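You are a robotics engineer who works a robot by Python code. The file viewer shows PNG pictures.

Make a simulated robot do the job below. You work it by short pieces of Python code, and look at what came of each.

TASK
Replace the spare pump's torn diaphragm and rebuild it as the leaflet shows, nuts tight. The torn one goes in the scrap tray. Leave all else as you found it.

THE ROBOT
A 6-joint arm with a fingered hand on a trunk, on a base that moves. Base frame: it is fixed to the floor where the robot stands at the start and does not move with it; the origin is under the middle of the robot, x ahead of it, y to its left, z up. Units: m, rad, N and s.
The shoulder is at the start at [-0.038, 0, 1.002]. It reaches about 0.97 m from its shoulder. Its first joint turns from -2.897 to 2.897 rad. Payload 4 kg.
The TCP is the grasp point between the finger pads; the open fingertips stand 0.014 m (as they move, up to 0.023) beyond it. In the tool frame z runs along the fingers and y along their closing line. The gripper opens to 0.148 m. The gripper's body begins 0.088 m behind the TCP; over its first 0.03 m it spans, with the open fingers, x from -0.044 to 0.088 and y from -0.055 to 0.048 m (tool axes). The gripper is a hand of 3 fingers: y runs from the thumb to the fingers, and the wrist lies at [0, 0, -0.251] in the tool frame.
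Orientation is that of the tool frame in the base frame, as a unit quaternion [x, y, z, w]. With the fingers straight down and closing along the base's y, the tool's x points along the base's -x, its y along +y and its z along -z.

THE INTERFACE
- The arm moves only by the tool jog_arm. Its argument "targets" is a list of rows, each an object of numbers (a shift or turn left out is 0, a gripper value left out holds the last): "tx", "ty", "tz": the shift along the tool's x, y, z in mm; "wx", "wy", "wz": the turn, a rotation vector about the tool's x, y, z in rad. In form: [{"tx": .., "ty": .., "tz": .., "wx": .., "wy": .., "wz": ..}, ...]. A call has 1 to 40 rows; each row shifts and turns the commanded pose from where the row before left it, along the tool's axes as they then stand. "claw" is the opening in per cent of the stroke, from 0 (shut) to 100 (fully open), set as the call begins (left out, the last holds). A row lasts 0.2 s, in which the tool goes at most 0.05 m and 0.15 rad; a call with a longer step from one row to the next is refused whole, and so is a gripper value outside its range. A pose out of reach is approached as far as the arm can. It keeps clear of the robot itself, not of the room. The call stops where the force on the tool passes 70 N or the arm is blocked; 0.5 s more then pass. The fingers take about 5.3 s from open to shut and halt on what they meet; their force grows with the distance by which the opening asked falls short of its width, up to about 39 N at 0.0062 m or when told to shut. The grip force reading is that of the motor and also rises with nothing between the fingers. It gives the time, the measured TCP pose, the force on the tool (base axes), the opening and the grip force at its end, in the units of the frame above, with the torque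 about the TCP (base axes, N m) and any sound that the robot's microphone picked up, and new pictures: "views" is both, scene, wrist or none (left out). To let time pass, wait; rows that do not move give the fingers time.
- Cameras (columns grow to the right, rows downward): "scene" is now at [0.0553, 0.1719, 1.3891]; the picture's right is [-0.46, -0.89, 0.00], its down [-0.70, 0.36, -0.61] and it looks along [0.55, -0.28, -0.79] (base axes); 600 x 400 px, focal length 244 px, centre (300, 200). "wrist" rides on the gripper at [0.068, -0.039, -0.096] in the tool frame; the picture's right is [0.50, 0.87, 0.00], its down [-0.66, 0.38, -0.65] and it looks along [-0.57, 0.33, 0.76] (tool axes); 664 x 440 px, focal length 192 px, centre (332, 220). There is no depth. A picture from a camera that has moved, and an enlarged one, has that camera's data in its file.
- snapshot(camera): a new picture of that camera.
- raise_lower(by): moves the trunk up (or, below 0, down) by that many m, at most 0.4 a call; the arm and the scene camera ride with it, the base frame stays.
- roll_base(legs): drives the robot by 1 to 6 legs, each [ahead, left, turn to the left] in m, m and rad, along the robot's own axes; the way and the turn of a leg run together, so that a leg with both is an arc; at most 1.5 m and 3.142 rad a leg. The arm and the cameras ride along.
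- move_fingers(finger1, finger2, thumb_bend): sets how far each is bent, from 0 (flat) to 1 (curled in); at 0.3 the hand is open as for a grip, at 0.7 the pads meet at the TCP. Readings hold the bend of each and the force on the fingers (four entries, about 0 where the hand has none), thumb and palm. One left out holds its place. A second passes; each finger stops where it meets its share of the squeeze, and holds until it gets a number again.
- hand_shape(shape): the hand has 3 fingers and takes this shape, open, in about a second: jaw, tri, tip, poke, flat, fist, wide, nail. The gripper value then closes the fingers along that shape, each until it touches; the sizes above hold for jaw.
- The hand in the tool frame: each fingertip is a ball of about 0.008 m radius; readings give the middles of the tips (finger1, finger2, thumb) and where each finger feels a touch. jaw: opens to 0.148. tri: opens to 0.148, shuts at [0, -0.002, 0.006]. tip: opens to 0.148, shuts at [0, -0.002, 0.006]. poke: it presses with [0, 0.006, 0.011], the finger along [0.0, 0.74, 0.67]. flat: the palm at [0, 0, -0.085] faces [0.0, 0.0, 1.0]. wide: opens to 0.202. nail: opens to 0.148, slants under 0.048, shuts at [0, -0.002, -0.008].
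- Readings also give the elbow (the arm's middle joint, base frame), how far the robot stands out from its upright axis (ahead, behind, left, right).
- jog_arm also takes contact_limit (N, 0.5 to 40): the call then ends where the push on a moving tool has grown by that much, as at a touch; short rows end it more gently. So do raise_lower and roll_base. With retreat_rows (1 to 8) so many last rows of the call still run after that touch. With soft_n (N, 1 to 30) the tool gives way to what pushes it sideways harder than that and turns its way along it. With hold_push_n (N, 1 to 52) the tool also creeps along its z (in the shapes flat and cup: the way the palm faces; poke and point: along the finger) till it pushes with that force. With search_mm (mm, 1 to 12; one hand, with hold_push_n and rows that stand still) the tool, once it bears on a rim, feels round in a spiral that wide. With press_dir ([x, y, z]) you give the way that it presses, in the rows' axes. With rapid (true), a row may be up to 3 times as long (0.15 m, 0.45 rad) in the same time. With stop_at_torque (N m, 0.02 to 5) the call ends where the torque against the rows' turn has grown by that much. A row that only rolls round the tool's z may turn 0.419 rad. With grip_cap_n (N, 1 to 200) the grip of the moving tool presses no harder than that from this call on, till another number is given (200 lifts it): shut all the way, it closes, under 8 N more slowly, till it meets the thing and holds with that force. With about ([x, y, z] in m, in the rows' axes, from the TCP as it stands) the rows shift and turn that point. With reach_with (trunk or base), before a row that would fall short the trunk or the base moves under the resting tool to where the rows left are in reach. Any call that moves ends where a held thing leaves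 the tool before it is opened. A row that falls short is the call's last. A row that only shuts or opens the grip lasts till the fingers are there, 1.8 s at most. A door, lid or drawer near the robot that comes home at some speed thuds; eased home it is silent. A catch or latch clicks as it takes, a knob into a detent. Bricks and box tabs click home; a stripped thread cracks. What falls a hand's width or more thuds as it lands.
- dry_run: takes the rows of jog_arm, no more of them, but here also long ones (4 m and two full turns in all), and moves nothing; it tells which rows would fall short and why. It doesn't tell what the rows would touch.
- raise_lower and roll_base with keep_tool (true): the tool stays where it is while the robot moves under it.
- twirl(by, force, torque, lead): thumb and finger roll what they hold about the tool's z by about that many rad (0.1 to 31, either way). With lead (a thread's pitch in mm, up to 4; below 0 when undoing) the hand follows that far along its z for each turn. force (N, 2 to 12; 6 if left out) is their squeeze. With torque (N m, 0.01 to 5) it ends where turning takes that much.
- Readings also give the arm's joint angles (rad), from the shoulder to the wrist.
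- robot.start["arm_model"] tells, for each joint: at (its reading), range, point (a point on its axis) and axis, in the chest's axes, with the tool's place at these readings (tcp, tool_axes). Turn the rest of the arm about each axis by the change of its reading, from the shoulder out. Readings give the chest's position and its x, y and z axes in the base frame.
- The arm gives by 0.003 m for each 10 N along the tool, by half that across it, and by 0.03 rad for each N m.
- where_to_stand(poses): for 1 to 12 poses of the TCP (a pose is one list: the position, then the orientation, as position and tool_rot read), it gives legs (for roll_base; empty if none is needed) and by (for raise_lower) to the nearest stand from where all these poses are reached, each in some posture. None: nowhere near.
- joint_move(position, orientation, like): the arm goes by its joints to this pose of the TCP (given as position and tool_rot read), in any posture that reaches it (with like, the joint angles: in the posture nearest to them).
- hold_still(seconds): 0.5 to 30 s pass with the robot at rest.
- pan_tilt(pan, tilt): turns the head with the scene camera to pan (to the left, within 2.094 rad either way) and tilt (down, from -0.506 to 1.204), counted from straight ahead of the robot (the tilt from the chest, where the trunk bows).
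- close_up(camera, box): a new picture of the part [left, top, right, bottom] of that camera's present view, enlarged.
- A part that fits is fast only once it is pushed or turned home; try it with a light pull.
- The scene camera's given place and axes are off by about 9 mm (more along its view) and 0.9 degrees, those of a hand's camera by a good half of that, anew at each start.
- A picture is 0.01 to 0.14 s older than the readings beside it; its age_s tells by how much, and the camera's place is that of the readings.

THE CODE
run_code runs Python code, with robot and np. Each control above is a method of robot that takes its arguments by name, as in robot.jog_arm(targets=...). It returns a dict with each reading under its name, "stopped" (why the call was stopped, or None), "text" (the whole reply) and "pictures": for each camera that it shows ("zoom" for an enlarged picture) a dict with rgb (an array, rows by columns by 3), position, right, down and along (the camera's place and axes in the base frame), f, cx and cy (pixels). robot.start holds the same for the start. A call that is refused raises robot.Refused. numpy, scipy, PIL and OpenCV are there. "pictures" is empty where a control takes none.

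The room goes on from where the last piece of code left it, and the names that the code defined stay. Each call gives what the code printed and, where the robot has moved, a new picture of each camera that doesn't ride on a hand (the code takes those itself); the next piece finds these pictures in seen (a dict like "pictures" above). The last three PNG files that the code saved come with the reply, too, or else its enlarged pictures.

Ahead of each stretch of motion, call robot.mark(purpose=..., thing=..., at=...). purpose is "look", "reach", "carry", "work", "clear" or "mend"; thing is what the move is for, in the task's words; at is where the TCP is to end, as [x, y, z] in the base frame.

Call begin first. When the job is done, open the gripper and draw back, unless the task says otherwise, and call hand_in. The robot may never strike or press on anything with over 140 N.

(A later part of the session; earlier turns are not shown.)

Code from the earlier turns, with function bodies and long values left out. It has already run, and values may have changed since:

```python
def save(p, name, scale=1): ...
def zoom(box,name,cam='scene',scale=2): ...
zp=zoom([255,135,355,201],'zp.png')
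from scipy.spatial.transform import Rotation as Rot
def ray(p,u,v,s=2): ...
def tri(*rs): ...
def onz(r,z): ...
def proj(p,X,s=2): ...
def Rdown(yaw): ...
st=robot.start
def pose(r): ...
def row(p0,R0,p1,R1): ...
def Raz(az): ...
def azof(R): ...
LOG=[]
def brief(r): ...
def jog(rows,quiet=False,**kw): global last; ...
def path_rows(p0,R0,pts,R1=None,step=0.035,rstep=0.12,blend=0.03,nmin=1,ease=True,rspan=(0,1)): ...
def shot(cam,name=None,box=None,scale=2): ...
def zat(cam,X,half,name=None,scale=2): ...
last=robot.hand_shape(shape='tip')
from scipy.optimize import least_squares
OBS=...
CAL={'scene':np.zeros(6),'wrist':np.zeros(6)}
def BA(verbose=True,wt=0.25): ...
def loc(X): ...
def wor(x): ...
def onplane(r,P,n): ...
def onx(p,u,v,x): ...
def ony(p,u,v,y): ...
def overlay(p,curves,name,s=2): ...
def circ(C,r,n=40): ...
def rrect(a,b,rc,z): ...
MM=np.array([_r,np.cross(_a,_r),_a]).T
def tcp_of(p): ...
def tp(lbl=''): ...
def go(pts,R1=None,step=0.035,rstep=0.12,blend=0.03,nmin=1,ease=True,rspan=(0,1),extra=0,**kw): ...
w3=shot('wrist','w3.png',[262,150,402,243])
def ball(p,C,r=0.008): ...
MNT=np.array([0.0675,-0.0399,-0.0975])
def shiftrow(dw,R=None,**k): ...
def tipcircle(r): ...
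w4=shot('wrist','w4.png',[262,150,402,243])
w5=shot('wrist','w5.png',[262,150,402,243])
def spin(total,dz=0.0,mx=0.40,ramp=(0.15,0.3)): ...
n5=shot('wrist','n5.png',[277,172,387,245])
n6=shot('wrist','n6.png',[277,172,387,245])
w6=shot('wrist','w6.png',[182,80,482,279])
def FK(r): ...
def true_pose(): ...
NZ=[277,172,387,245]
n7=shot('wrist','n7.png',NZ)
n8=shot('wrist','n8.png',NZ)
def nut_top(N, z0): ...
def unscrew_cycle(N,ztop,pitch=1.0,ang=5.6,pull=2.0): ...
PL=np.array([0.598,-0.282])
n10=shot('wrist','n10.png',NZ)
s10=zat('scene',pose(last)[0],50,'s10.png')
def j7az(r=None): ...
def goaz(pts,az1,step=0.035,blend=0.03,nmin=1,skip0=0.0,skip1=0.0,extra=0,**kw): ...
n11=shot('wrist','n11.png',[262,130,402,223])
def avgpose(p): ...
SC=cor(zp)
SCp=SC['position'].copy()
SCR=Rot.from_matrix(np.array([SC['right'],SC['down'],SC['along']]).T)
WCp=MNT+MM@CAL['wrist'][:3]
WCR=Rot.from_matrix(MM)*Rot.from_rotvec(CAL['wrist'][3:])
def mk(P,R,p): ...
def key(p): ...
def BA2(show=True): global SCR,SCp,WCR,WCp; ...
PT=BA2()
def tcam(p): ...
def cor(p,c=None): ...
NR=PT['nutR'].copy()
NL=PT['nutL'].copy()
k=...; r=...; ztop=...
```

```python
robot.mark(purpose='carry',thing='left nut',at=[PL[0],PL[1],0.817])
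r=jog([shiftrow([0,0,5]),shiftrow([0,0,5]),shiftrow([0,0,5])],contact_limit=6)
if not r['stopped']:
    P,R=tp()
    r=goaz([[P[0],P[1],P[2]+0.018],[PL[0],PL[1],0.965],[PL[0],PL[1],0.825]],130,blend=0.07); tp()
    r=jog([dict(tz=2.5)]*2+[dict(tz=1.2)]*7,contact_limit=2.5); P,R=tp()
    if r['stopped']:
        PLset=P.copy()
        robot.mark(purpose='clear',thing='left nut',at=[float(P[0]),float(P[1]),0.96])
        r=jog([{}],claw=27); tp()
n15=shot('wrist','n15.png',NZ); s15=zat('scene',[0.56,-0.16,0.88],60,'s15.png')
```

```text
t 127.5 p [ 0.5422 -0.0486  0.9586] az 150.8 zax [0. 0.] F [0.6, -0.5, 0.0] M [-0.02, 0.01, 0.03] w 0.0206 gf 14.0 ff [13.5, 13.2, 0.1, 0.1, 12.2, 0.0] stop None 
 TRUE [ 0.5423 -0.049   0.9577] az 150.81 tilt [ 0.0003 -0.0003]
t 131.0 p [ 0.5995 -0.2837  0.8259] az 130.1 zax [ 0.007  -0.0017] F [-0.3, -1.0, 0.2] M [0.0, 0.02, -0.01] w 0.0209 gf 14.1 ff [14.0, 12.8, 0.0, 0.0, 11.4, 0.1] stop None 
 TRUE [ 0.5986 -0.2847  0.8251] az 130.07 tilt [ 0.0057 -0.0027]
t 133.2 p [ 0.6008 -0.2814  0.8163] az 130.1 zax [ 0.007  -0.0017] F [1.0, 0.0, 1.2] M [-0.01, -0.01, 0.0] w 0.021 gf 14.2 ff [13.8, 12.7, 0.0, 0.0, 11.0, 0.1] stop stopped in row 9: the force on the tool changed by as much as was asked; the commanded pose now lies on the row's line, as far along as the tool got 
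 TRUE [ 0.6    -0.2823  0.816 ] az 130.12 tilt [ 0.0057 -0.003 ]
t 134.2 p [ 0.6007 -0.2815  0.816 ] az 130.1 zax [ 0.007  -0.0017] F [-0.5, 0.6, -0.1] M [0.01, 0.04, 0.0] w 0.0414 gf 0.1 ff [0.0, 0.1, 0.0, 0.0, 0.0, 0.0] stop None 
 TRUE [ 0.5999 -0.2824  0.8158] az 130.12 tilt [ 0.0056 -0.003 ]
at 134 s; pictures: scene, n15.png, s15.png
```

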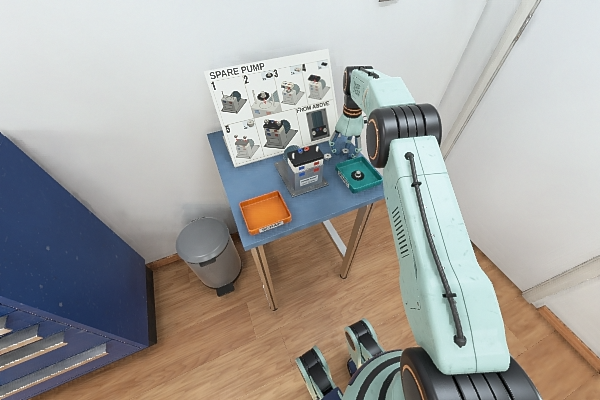

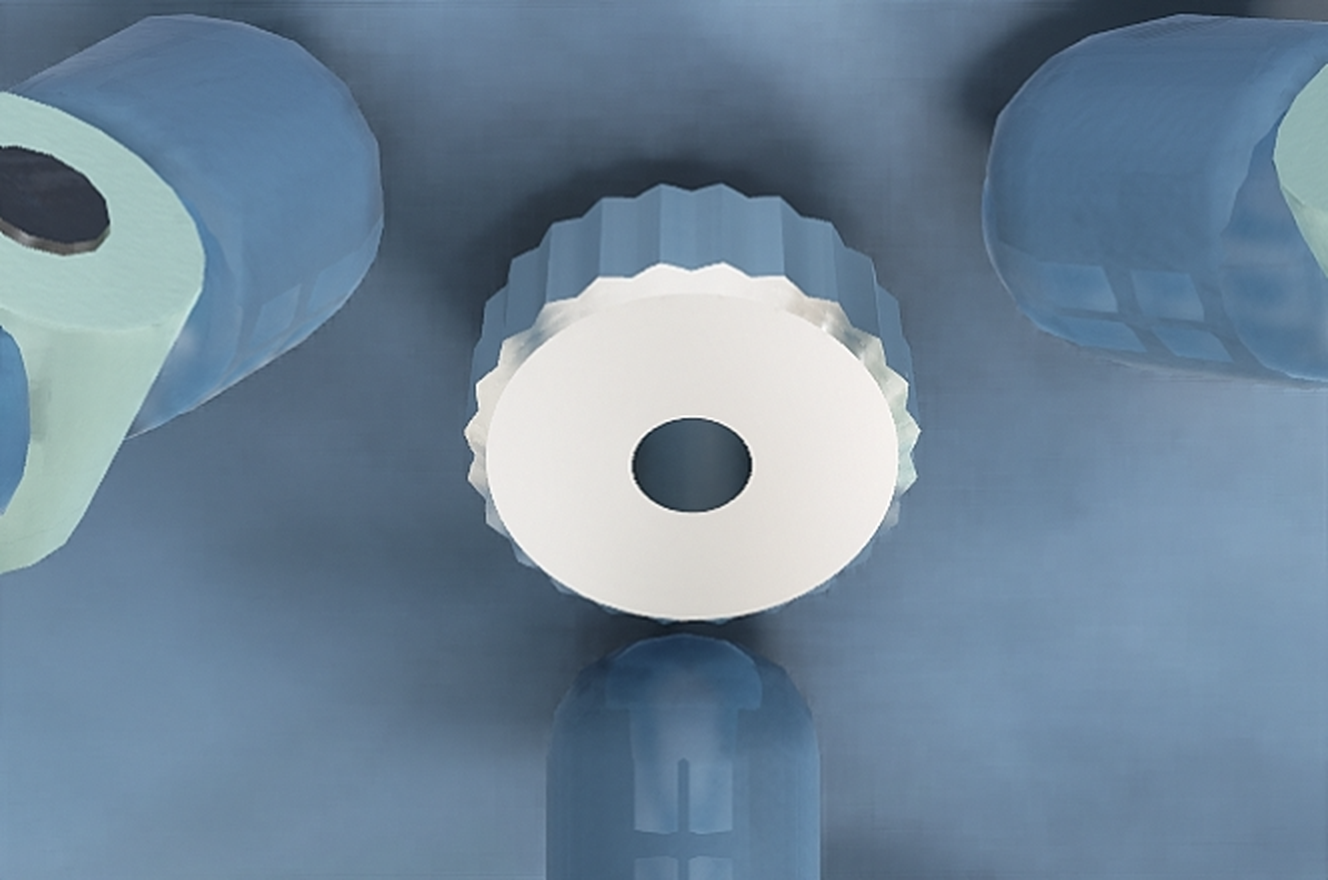

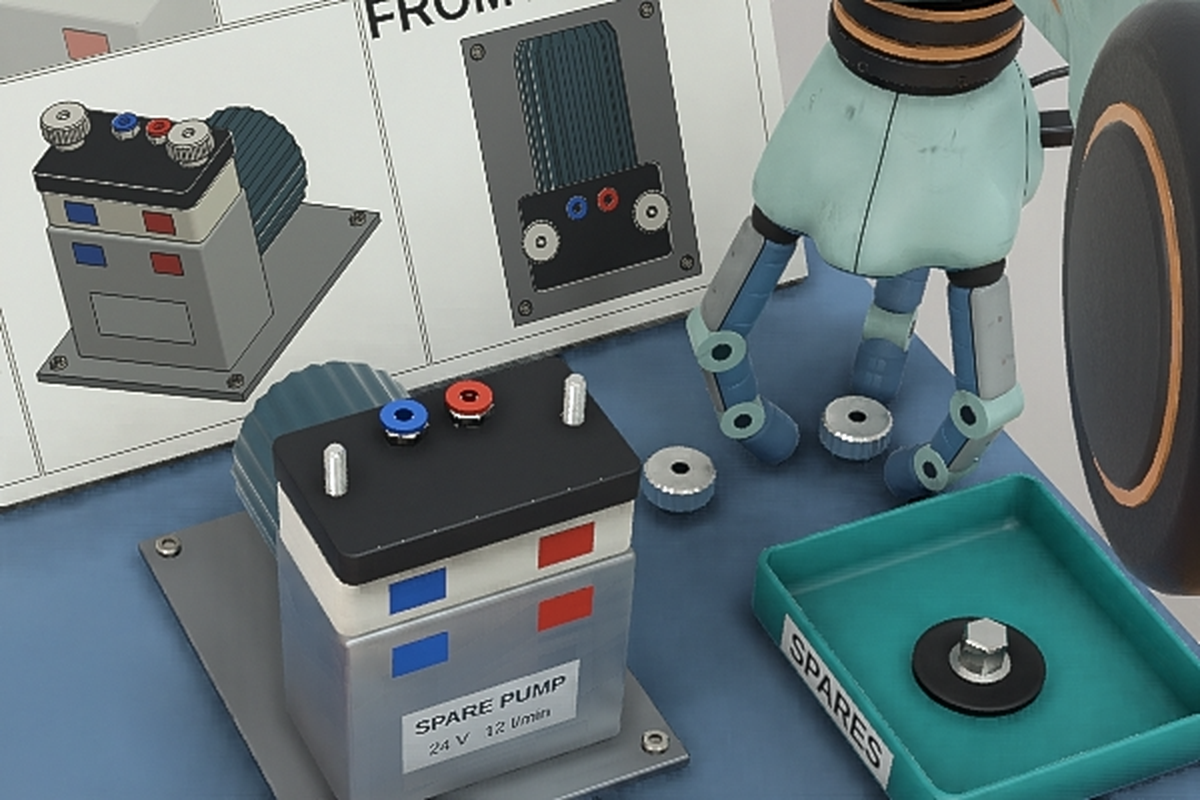

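```python
PYAW=np.radians(-3.2); PC=(NL+NR)/2; PC[2]=0; RP=Rot.from_euler('z',PYAW); AZ=-3.2
NLt=tri(ray(cor(n15),692,465),ray(cor(s15),858,417)); print(NLt); NLt=NLt[0]; NRt=PT['nutRtable']
G=wor([0.0135,0,0.921])
robot.mark(purpose='reach',thing='pump cover',at=[float(x) for x in G])
P,R=true_pose()
r=goaz([[P[0],P[1],0.985],[G[0],G[1],0.985],[G[0],G[1],0.945]],AZ,skip0=0.04,skip1=0.015,blend=0.035,claw=66); tp(); print(r['fingertips'])
c1=shot('wrist','c1.png',[182,70,482,269]); sc1=zat('scene',G,50,'sc1.png')
```

```text
(array([ 0.5992, -0.283 ,  0.8158]), [0.3, 0.3])
t 136.8 p [ 0.5994 -0.2805  0.9509] az 92.3 zax [ 0.0001 -0.006 ] F [0.6, -0.7, 0.2] M [0.03, 0.01, -0.02] w 0.0958 gf 0.1 ff [0.1, 0.0, 0.0, 0.1, 0.0, 0.0] stop None 
 TRUE [ 0.5988 -0.2809  0.9513] az 92.24 tilt [ 0.0007 -0.0056]
[[0.0496, 0.0282, 0.006], [-0.0491, 0.0279, 0.0069], [-0.0003, -0.0566, 0.006]]
at 137 s; pictures: scene, c1.png, sc1.png
```

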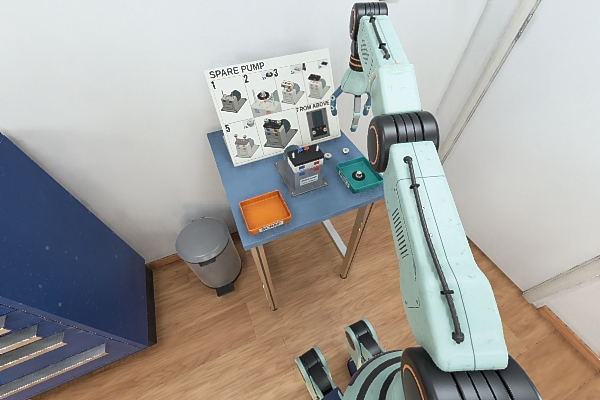

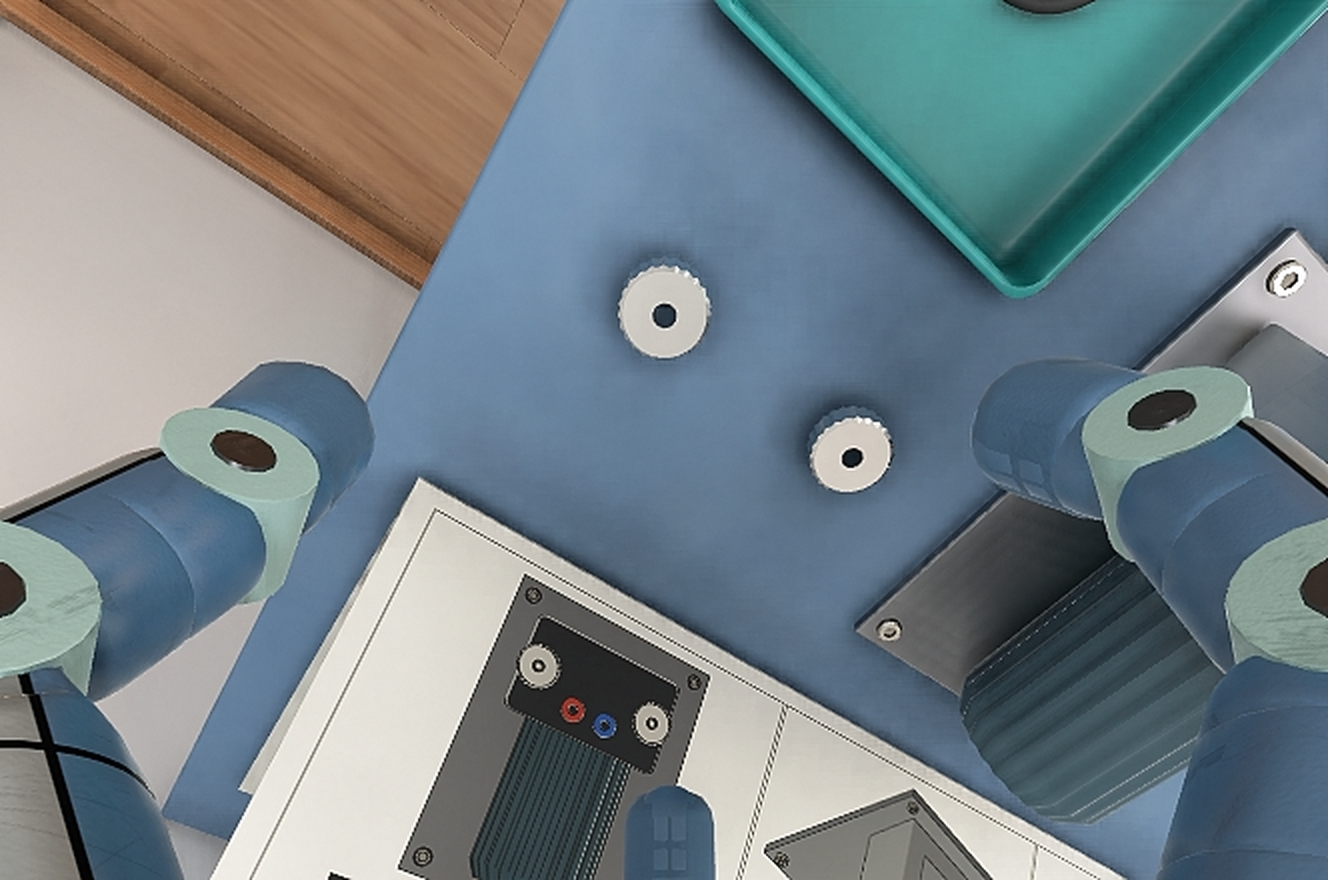

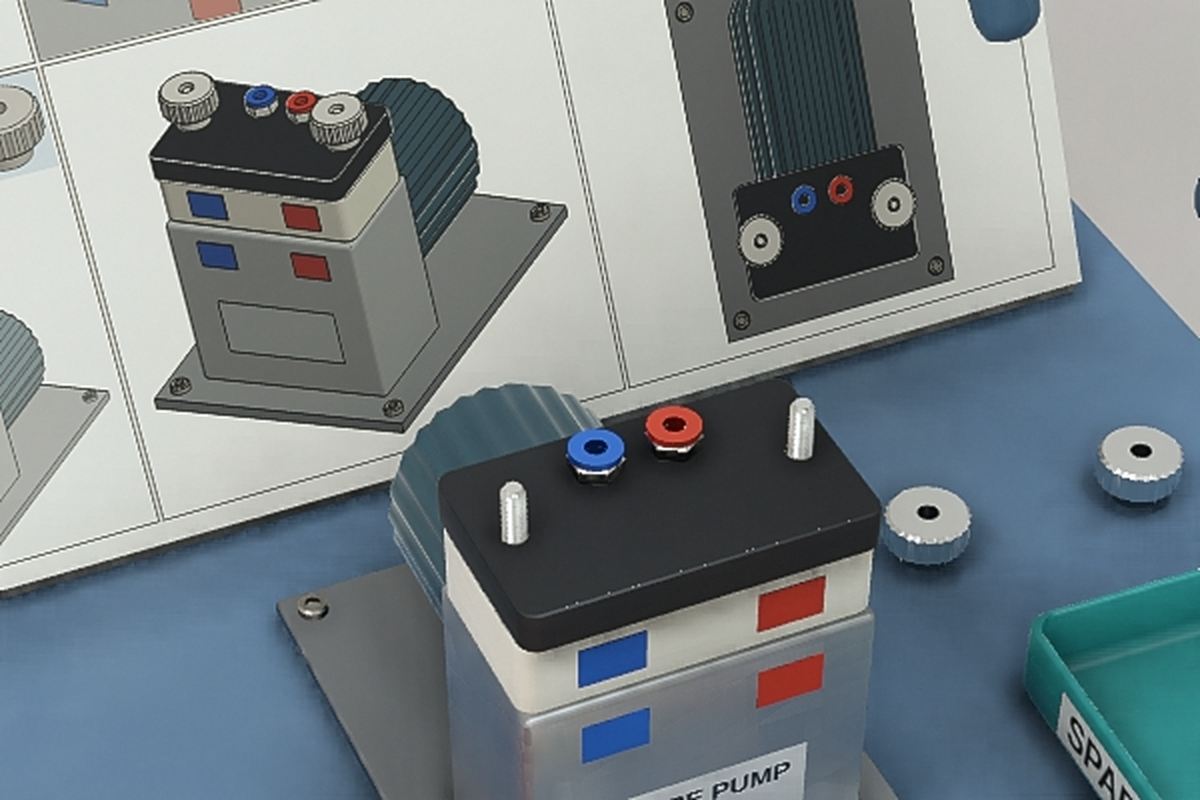

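```python
print(last['text'])
```

```text
t: 136.8
position: [0.5994, -0.2805, 0.9509]
tool_rot: [-0.02, 1.0, -0.003, 0.0]
force: [0.6, -0.7, 0.2]
moment: [0.03, 0.01, -0.02]
grip_width: 0.0958
grip_force: 0.1
shape: tip
bend: [0.44, 0.44, 0.45]
finger forces: [0.1, 0.0, 0.0, 0.1, 0.0, 0.0]
fingertips: [[0.0496, 0.0282, 0.006], [-0.0491, 0.0279, 0.0069], [-0.0003, -0.0566, 0.006]]
joint angles: [0.447, 0.993, 0.0, 0.236, 0.082, 1.73, -2.035]
elbow: [0.2935, -0.1458, 1.107]
out of reach, approached as far as the arm can: row 10 (row 10: the arm is stretched; short by 0.022 m and 0.14 rad)
joints allow a turn about the tool's z of: [4.887, -0.873]
trunk travel left (down, up): [-0.151, 0.166]
robot x, y, heading: [0.0016, 0.0011, 0.0]
stands out: [0.672, 0.316, 0.356, 0.363]
chest position: [-0.0669, -0.0002, 1.0054]
chest axes: [[0.9805, 0.0, -0.1966], [0.0, 1.0, 0.0], [0.1966, 0.0, 0.9805]]
head pan, tilt: [-0.478, 0.909]
at 137 s; pictures: none, as the robot has not moved
```

```python
d=robot.dry_run(targets=[{}]); print(d)
P,R=tp(); print([P+R.apply(t) for t in last['fingertips']])
def reachd(P): return np.linalg.norm(np.array(P)+[0,0,0.251]-[-0.038,0,1.002])
print(reachd(P),[round(reachd(q),3) for q in ([0.57,-0.21,0.975],[0.555,-0.088,0.985],[0.628,0.065,0.96],[0.628,0.065,0.82],[0.605,-0.212,0.985])])
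```

```text
{'stopped': None, 'text': 'every row is in reach\nfingertips at the last pose, as now bent (base frame): [[0.548, -0.255, 0.944], [0.646, -0.251, 0.944], [0.6, -0.337, 0.945]]', 'every row is in reach': '', 'fingertips at the last pose, as now bent (base frame)': [[0.548, -0.255, 0.944], [0.646, -0.251, 0.944], [0.6, -0.337, 0.945]], 'pictures': {}}
 TRUE [ 0.5988 -0.2809  0.9513] az 92.24 tilt [ 0.0007 -0.0056]
[array([ 0.5481, -0.2547,  0.9451]), array([ 0.6467, -0.2512,  0.9442]), array([ 0.6013, -0.3375,  0.9456])]
0.7242200473426532 [np.float64(0.681), np.float64(0.644), np.float64(0.701), np.float64(0.673), np.float64(0.716)]
at 137 s; pictures: scene
```

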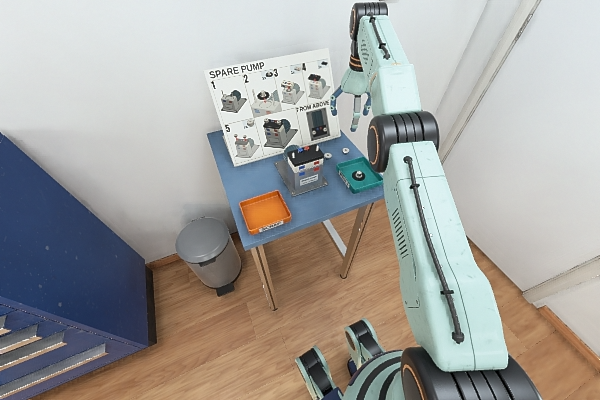

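```python
r=goaz([[0.572,-0.21,0.972],[G[0],G[1],0.975],[G[0],G[1],0.945]],AZ,skip1=0.015,blend=0.03); tp(); print(r['fingertips'])
c1=shot('wrist','c1.png',[182,70,482,269]); sc1=zat('scene',G,50,'sc1.png')
```

```text
t 140.1 p [ 0.554  -0.0904  0.943 ] az -3.1 zax [ 0.0027 -0.0057] F [0.7, -0.3, 0.0] M [-0.02, 0.0, -0.04] w 0.0958 gf 0.1 ff [0.0, 0.1, 0.1, 0.0, 0.0, 0.0] stop None 
 TRUE [ 0.554  -0.0899  0.9428] az -3.10 tilt [ 0.0018 -0.0063]
[[0.0496, 0.0282, 0.006], [-0.0491, 0.0279, 0.0069], [-0.0003, -0.0566, 0.006]]
at 140 s; pictures: scene, c1.png, sc1.png
```

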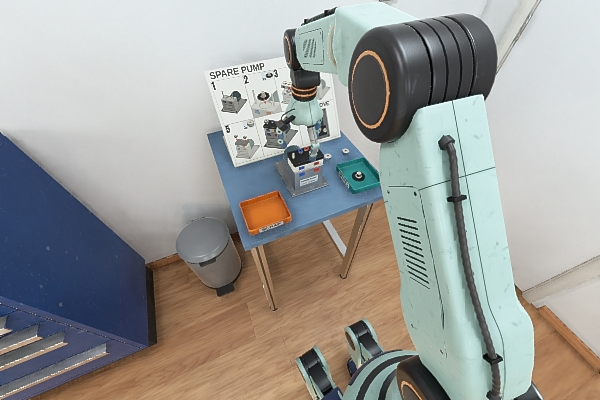

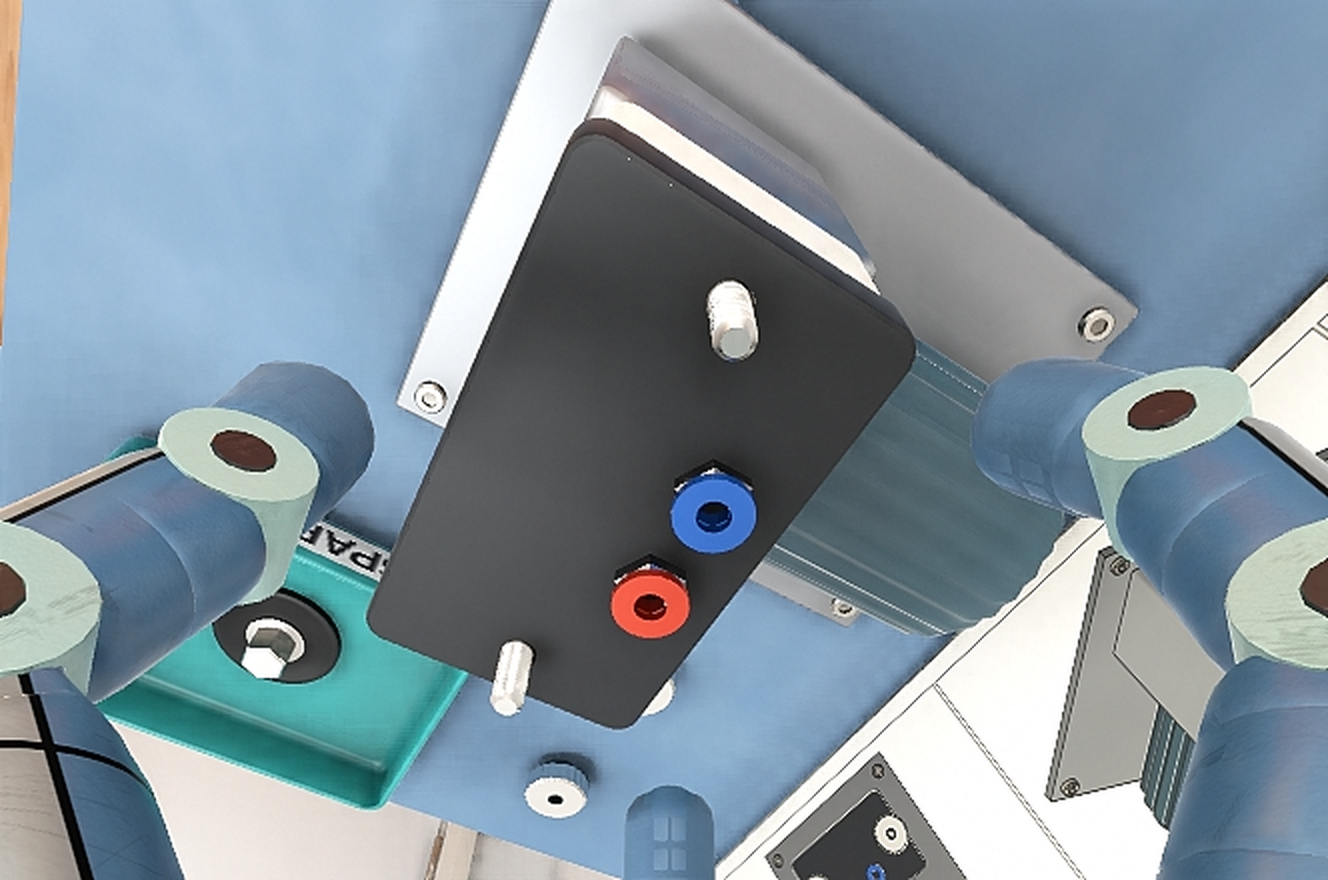

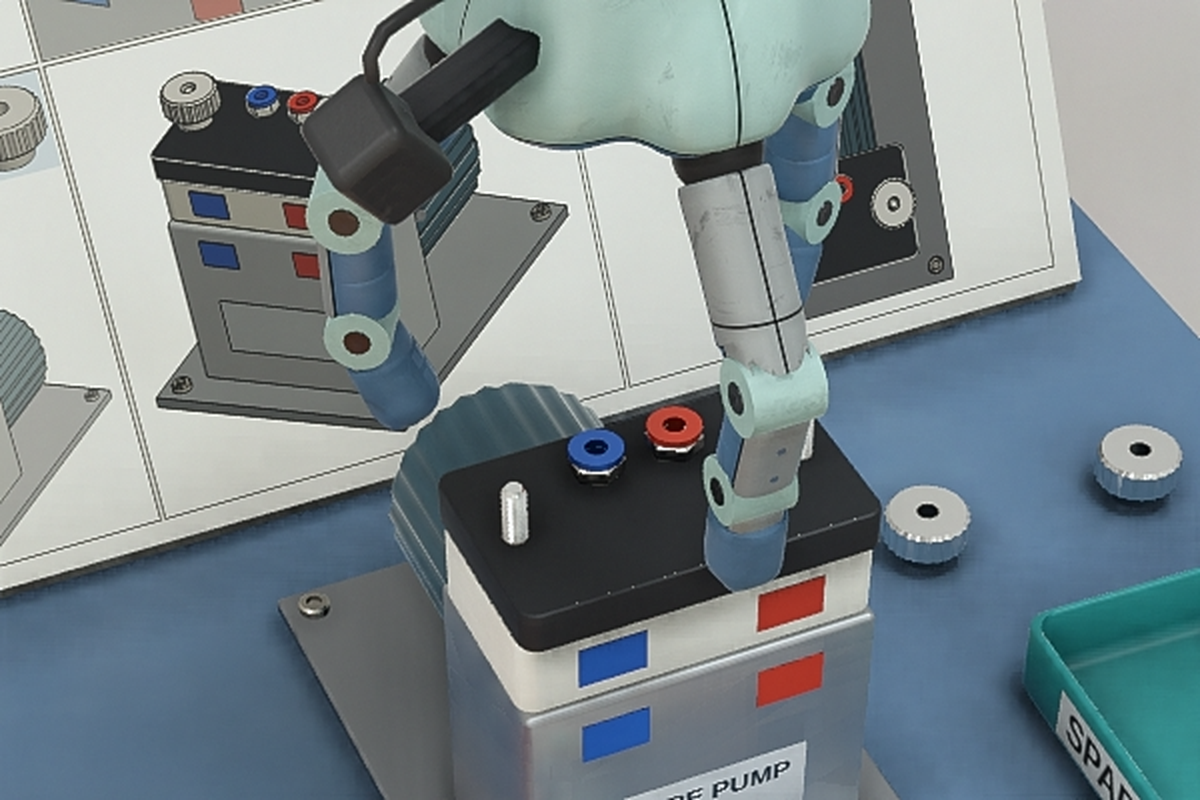

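```python
PT['studL']=np.array([NL[0],NL[1],PT['studR'][2]])
PT['screwBL']=PT['screwFL']+PT['screwBR']-PT['screwFR']
def pnp(p,obs,store=True):
    P0,R0=avgpose(p)
    def res(x):
        P=P0+x[:3]; R=Rot.from_rotvec(x[3:])*R0; out=[]
        for o in obs:
            q=o[3] if len(o)>3 else p; c=mk(P+R.apply(WCp),R*WCR,q); out+=list((proj(c,PT[o[0]] if isinstance(o[0],str) else o[0])-o[1:3])/1.5)
        return np.r_[out,x[:3]/0.0005,x[3:]/0.0012]
    s=least_squares(res,np.zeros(6),x_scale=1e-3); P=P0+s.x[:3]; R=Rot.from_rotvec(s.x[3:])*R0
    print('pnp',P,'loc',loc(P),'az %.2f'%azof(R),'tilt',R.apply([0,0,1])[:2],'d',np.round(s.x*1000,1),'res',np.round(s.fun[:-6]*1.5,1))
    if store: p['fit']=(P,R)
    return P,R
P,R=pnp(c1,[('studL',736,343),('studR',507,706),('blueport',713,516),('redport',650,606),('screwFR',429,398),('screwBL',1099,325),('screwBR',842,608)])
overlay(c1,[[wor(q) for q in rrect(0.028,0.048,0.005,z)] for z in (0.9185,0.9065)],'o1.png')
```

```text
pnp [ 0.5542 -0.0889  0.9427] loc [ 0.0128 -0.0003  0.9427] az -3.06 tilt [ 0.0035 -0.0056] d [ 0.2  1.  -0.1  0.6 -1.7  0.8] res [-0.5 -0.4 -0.8  0.2  0.5 -1.2 -1.6 -0.1  0.7  0.3  0.7  1.8  5.1 -1.3]
at 140 s; pictures: o1.png
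```

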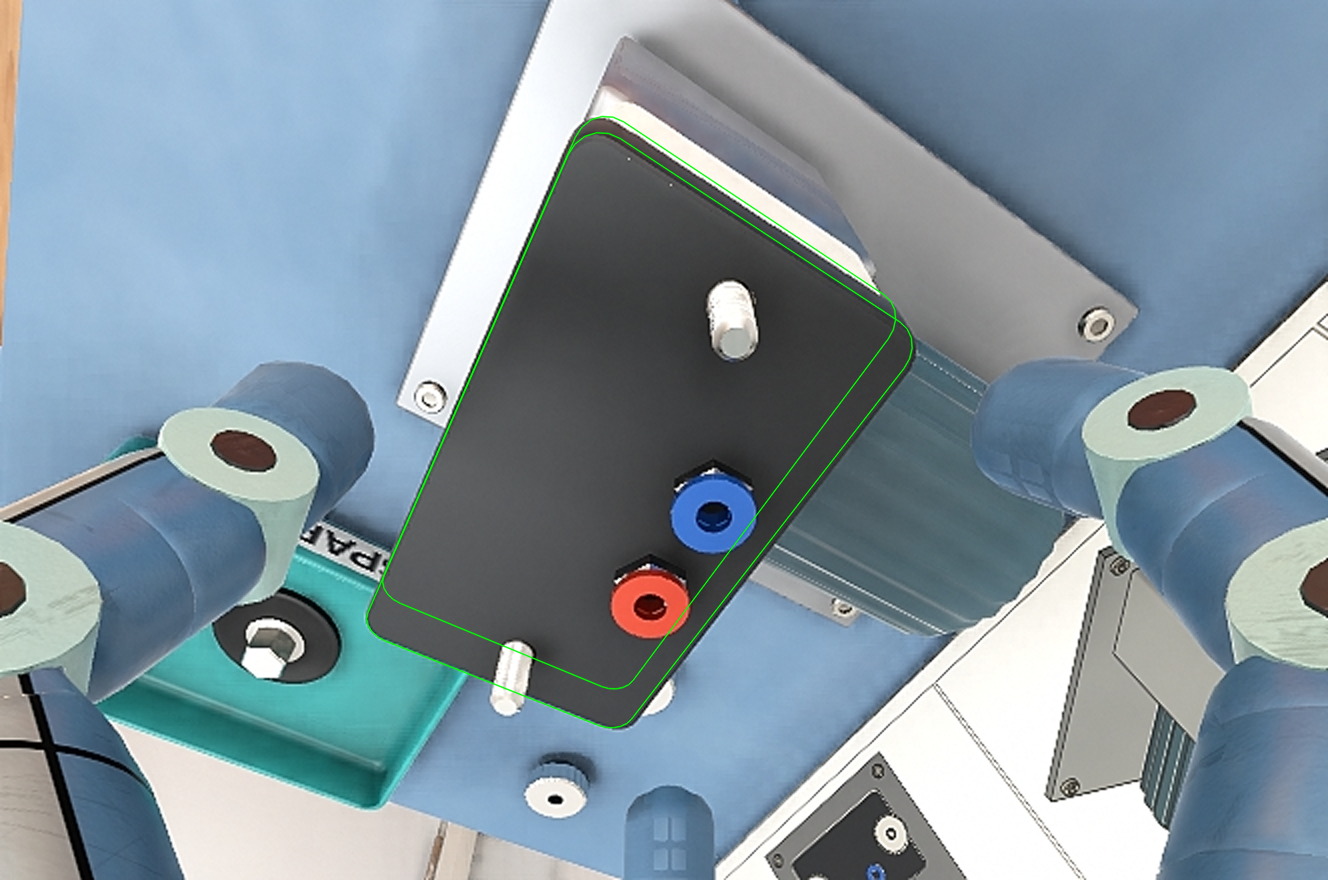

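```python
def rel(d,R,n=4,w=(0,0,0),prof=None):
    # world shift d (m) and world rotation vector w, spread over n rows
    prof=np.array(prof if prof is not None else np.sin(np.pi*(np.arange(n)+0.8)/(n+0.6))); prof=prof/prof.sum()
    t=R.inv().apply(np.array(d,float))*1000; ww=R.inv().apply(np.array(w,float))
    return [dict(tx=float(t[0]*f),ty=float(t[1]*f),tz=float(t[2]*f),wx=float(ww[0]*f),wy=float(ww[1]*f),wz=float(ww[2]*f)) for f in prof]
G=wor([0.013,0,0.9212])
r=jog(rel(G-P,Raz(AZ),4),contact_limit=5); tp()
if not r['stopped']:
    r=jog([{},{},{}],claw=0,grip_cap_n=12); tp(); print(r['fingertips'],r.get('touch'))
c2=shot('wrist','c2.png',[182,90,482,289]); sc2=zat('scene',G,50,'sc2.png')
```

```text
t 141.4 p [ 0.5549 -0.087   0.9227] az -3.1 zax [ 0.0027 -0.0057] F [0.4, -0.4, 0.2] M [0.04, 0.0, 0.01] w 0.0958 gf 0.1 ff [0.0, 0.0, 0.0, 0.2, 0.0, 0.0] stop None 
 TRUE [ 0.5548 -0.0872  0.9222] az -3.10 tilt [ 0.0012 -0.0057]
t 143.7 p [ 0.5559 -0.0866  0.9227] az -3.1 zax [-0.0002 -0.0057] F [1.9, -0.3, 1.2] M [0.0, 0.01, -0.06] w 0.0689 gf 11.9 ff [9.4, 8.1, 0.0, 0.1, 15.0, 0.1] stop None 
 TRUE [ 0.5548 -0.0871  0.9221] az -3.13 tilt [ 0.0002 -0.0058]
[[0.0279, 0.0197, 0.0053], [-0.0283, 0.0199, 0.005], [0.0005, -0.0476, 0.0058]] [[0.0278, 0.0147, 0.0054], [-0.0295, 0.0146, 0.0046], [-0.0001, -0.0426, 0.0055]]
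at 144 s; pictures: scene, c2.png, sc2.png
```

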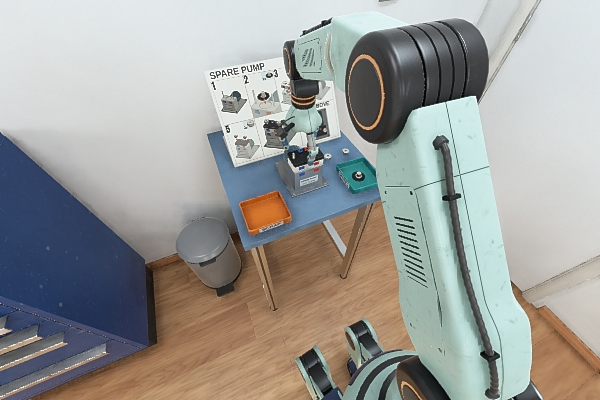

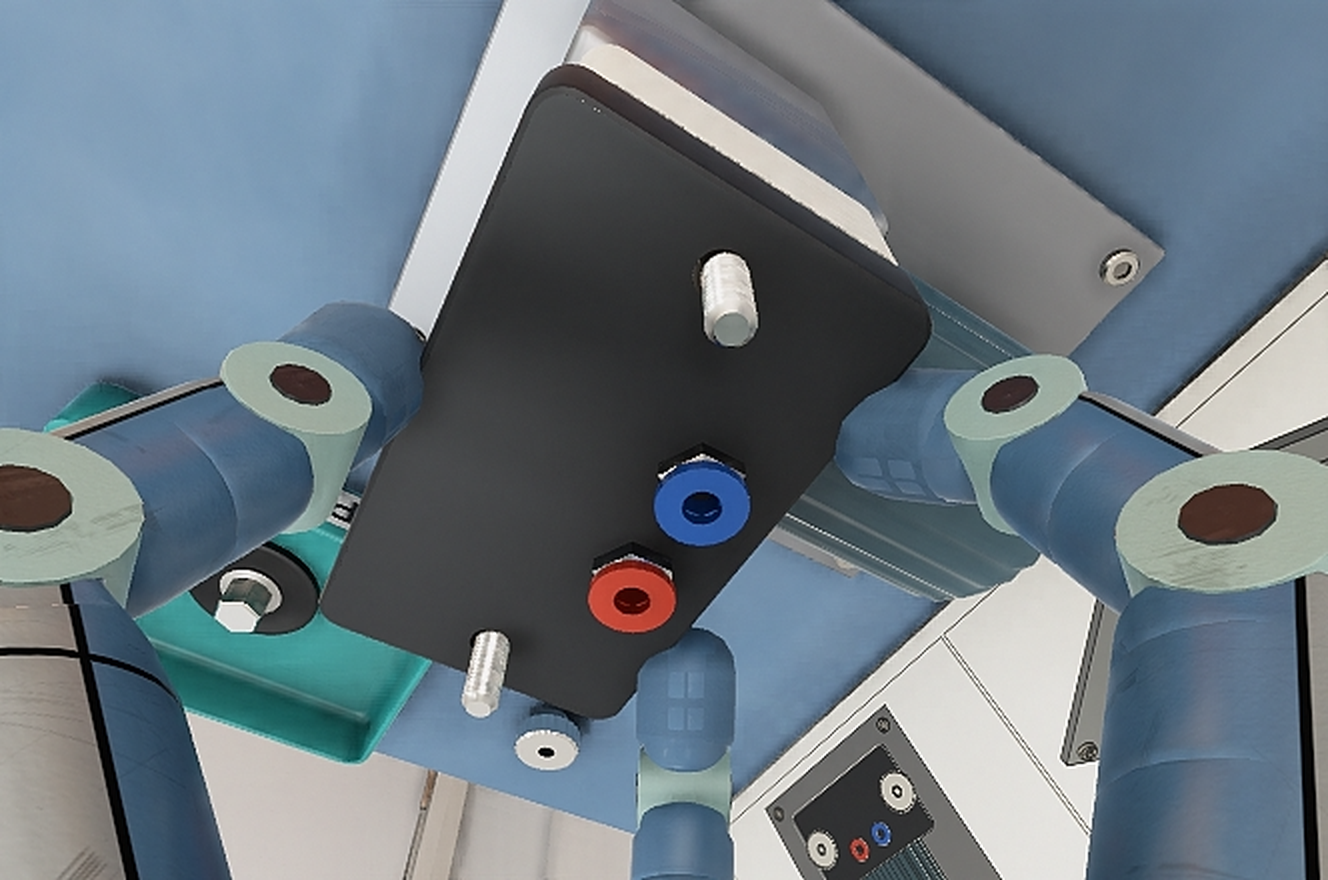

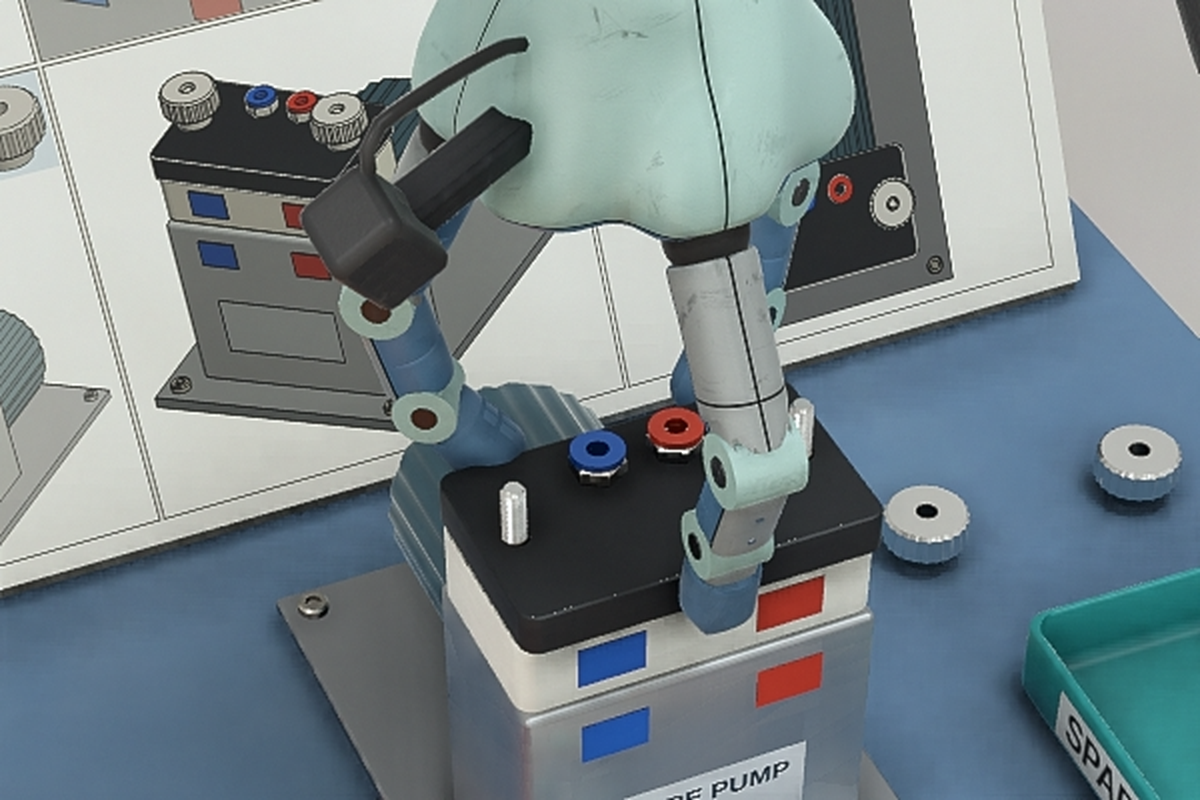

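```python
CV=np.array([0.452,-0.085])
robot.mark(purpose='carry',thing='pump cover',at=[CV[0],CV[1],0.815])
r=jog(rel([0,0,0.034],Raz(AZ),7),contact_limit=8); tp(); print(r['fingertips'],r.get('touch'))
c3=shot('wrist','c3.png',[182,90,482,289]); sc3=zat('scene',G,50,'sc3.png')
```

```text
t 145.8 p [ 0.5546 -0.0885  0.9567] az -3.2 zax [ 0.0013 -0.0043] F [0.4, -0.5, -0.7] M [0.01, -0.03, -0.02] w 0.0701 gf 12.2 ff [8.8, 8.1, 0.0, 0.1, 16.9, 0.0] stop None 
 TRUE [ 0.5552 -0.0882  0.9563] az -3.11 tilt [ 0.0011 -0.0049]
[[0.0284, 0.0178, 0.0053], [-0.03, 0.0187, 0.0048], [-0.0003, -0.05, 0.0054]] [[0.0283, 0.013, 0.0055], [-0.0299, 0.0141, 0.0045], [-0.0003, -0.0453, 0.0064]]
at 146 s; pictures: scene, c3.png, sc3.png
```

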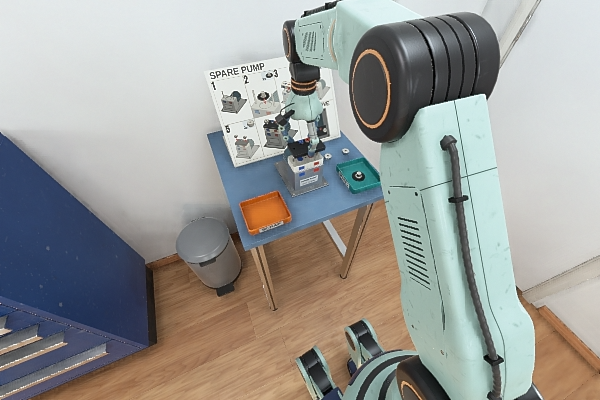

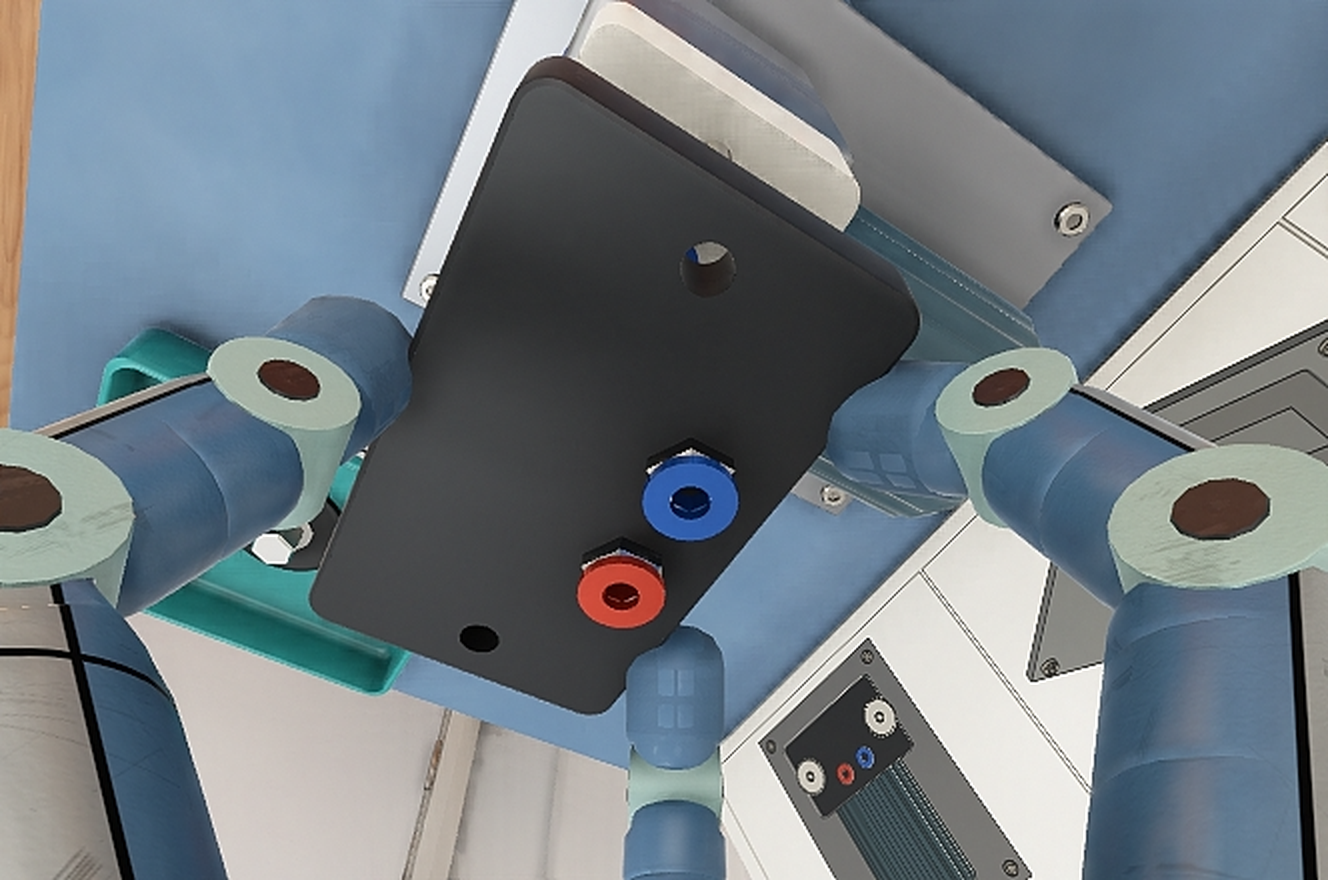

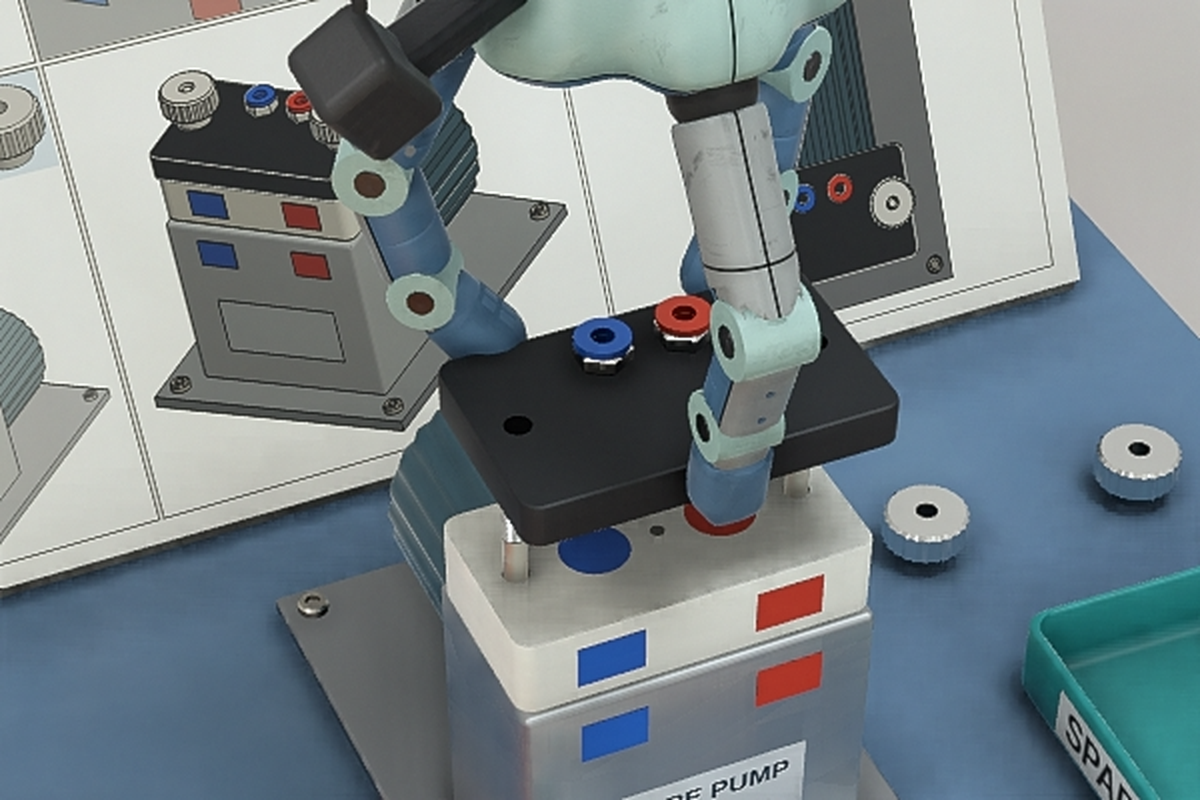

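```python
P,R=true_pose(); CV=np.array([0.452,-0.083])
r=goaz([[P[0],P[1],P[2]+0.008],[CV[0],CV[1],0.965],[CV[0],CV[1],0.824]],AZ,step=0.03,blend=0.035); tp()
r=jog([dict(tz=2.5)]*2+[dict(tz=1.2)]*7,contact_limit=2.5); P,R=tp(); print(r['fingertips'],r.get('touch'))
c4=shot('wrist',None,[182,90,482,289])
if r['stopped']:
    CVset=P.copy()
    robot.mark(purpose='clear',thing='pump cover',at=[float(P[0]),float(P[1]),0.96])
    r=jog([{}],claw=64); tp(); print(r['fingertips'])
c5=shot('wrist','c5.png',[182,90,482,289]); sc5=zat('scene',[0.49,-0.085,0.86],60,'sc5.png')
```

```text
t 148.5 p [ 0.4525 -0.0838  0.8246] az -3.6 zax [-0.0015 -0.0014] F [0.0, -0.4, -0.4] M [0.0, -0.01, 0.01] w 0.0702 gf 11.8 ff [8.8, 8.1, 0.0, 0.0, 17.1, 0.1] stop None 
 TRUE [ 0.4521 -0.084   0.8242] az -3.56 tilt [-0.0017 -0.0016]
t 150.6 p [ 0.4517 -0.0838  0.815 ] az -3.6 zax [-0.0029 -0.0027] F [0.3, -0.7, 1.0] M [-0.02, 0.04, -0.01] w 0.0699 gf 12.1 ff [8.9, 8.1, 0.0, 0.0, 17.0, 0.1] stop stopped in row 8: the force on the tool changed by as much as was asked; the commanded pose now lies on the row's line, as far along as the tool got 
 TRUE [ 0.4521 -0.0836  0.815 ] az -3.57 tilt [-0.0032 -0.0019]
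[[0.0284, 0.0178, 0.0053], [-0.03, 0.0187, 0.0048], [-0.0003, -0.05, 0.0054]] [[0.028, 0.013, 0.0053], [-0.0302, 0.0121, 0.0051], [0.0006, -0.0445, 0.0058]]
t 151.8 p [ 0.4517 -0.0838  0.8149] az -3.6 zax [-0.0015 -0.0014] F [0.4, 0.2, 0.7] M [0.0, 0.0, 0.01] w 0.0954 gf 0.0 ff [0.4, 0.1, 0.1, 0.0, 0.0, 0.1] stop None 
 TRUE [ 0.4519 -0.0835  0.8148] az -3.60 tilt [-0.0027 -0.0008]
[[0.0482, 0.0276, 0.0057], [-0.0473, 0.0281, 0.0056], [0.0, -0.0549, 0.0063]]
at 152 s; pictures: scene, c5.png, sc5.png
```

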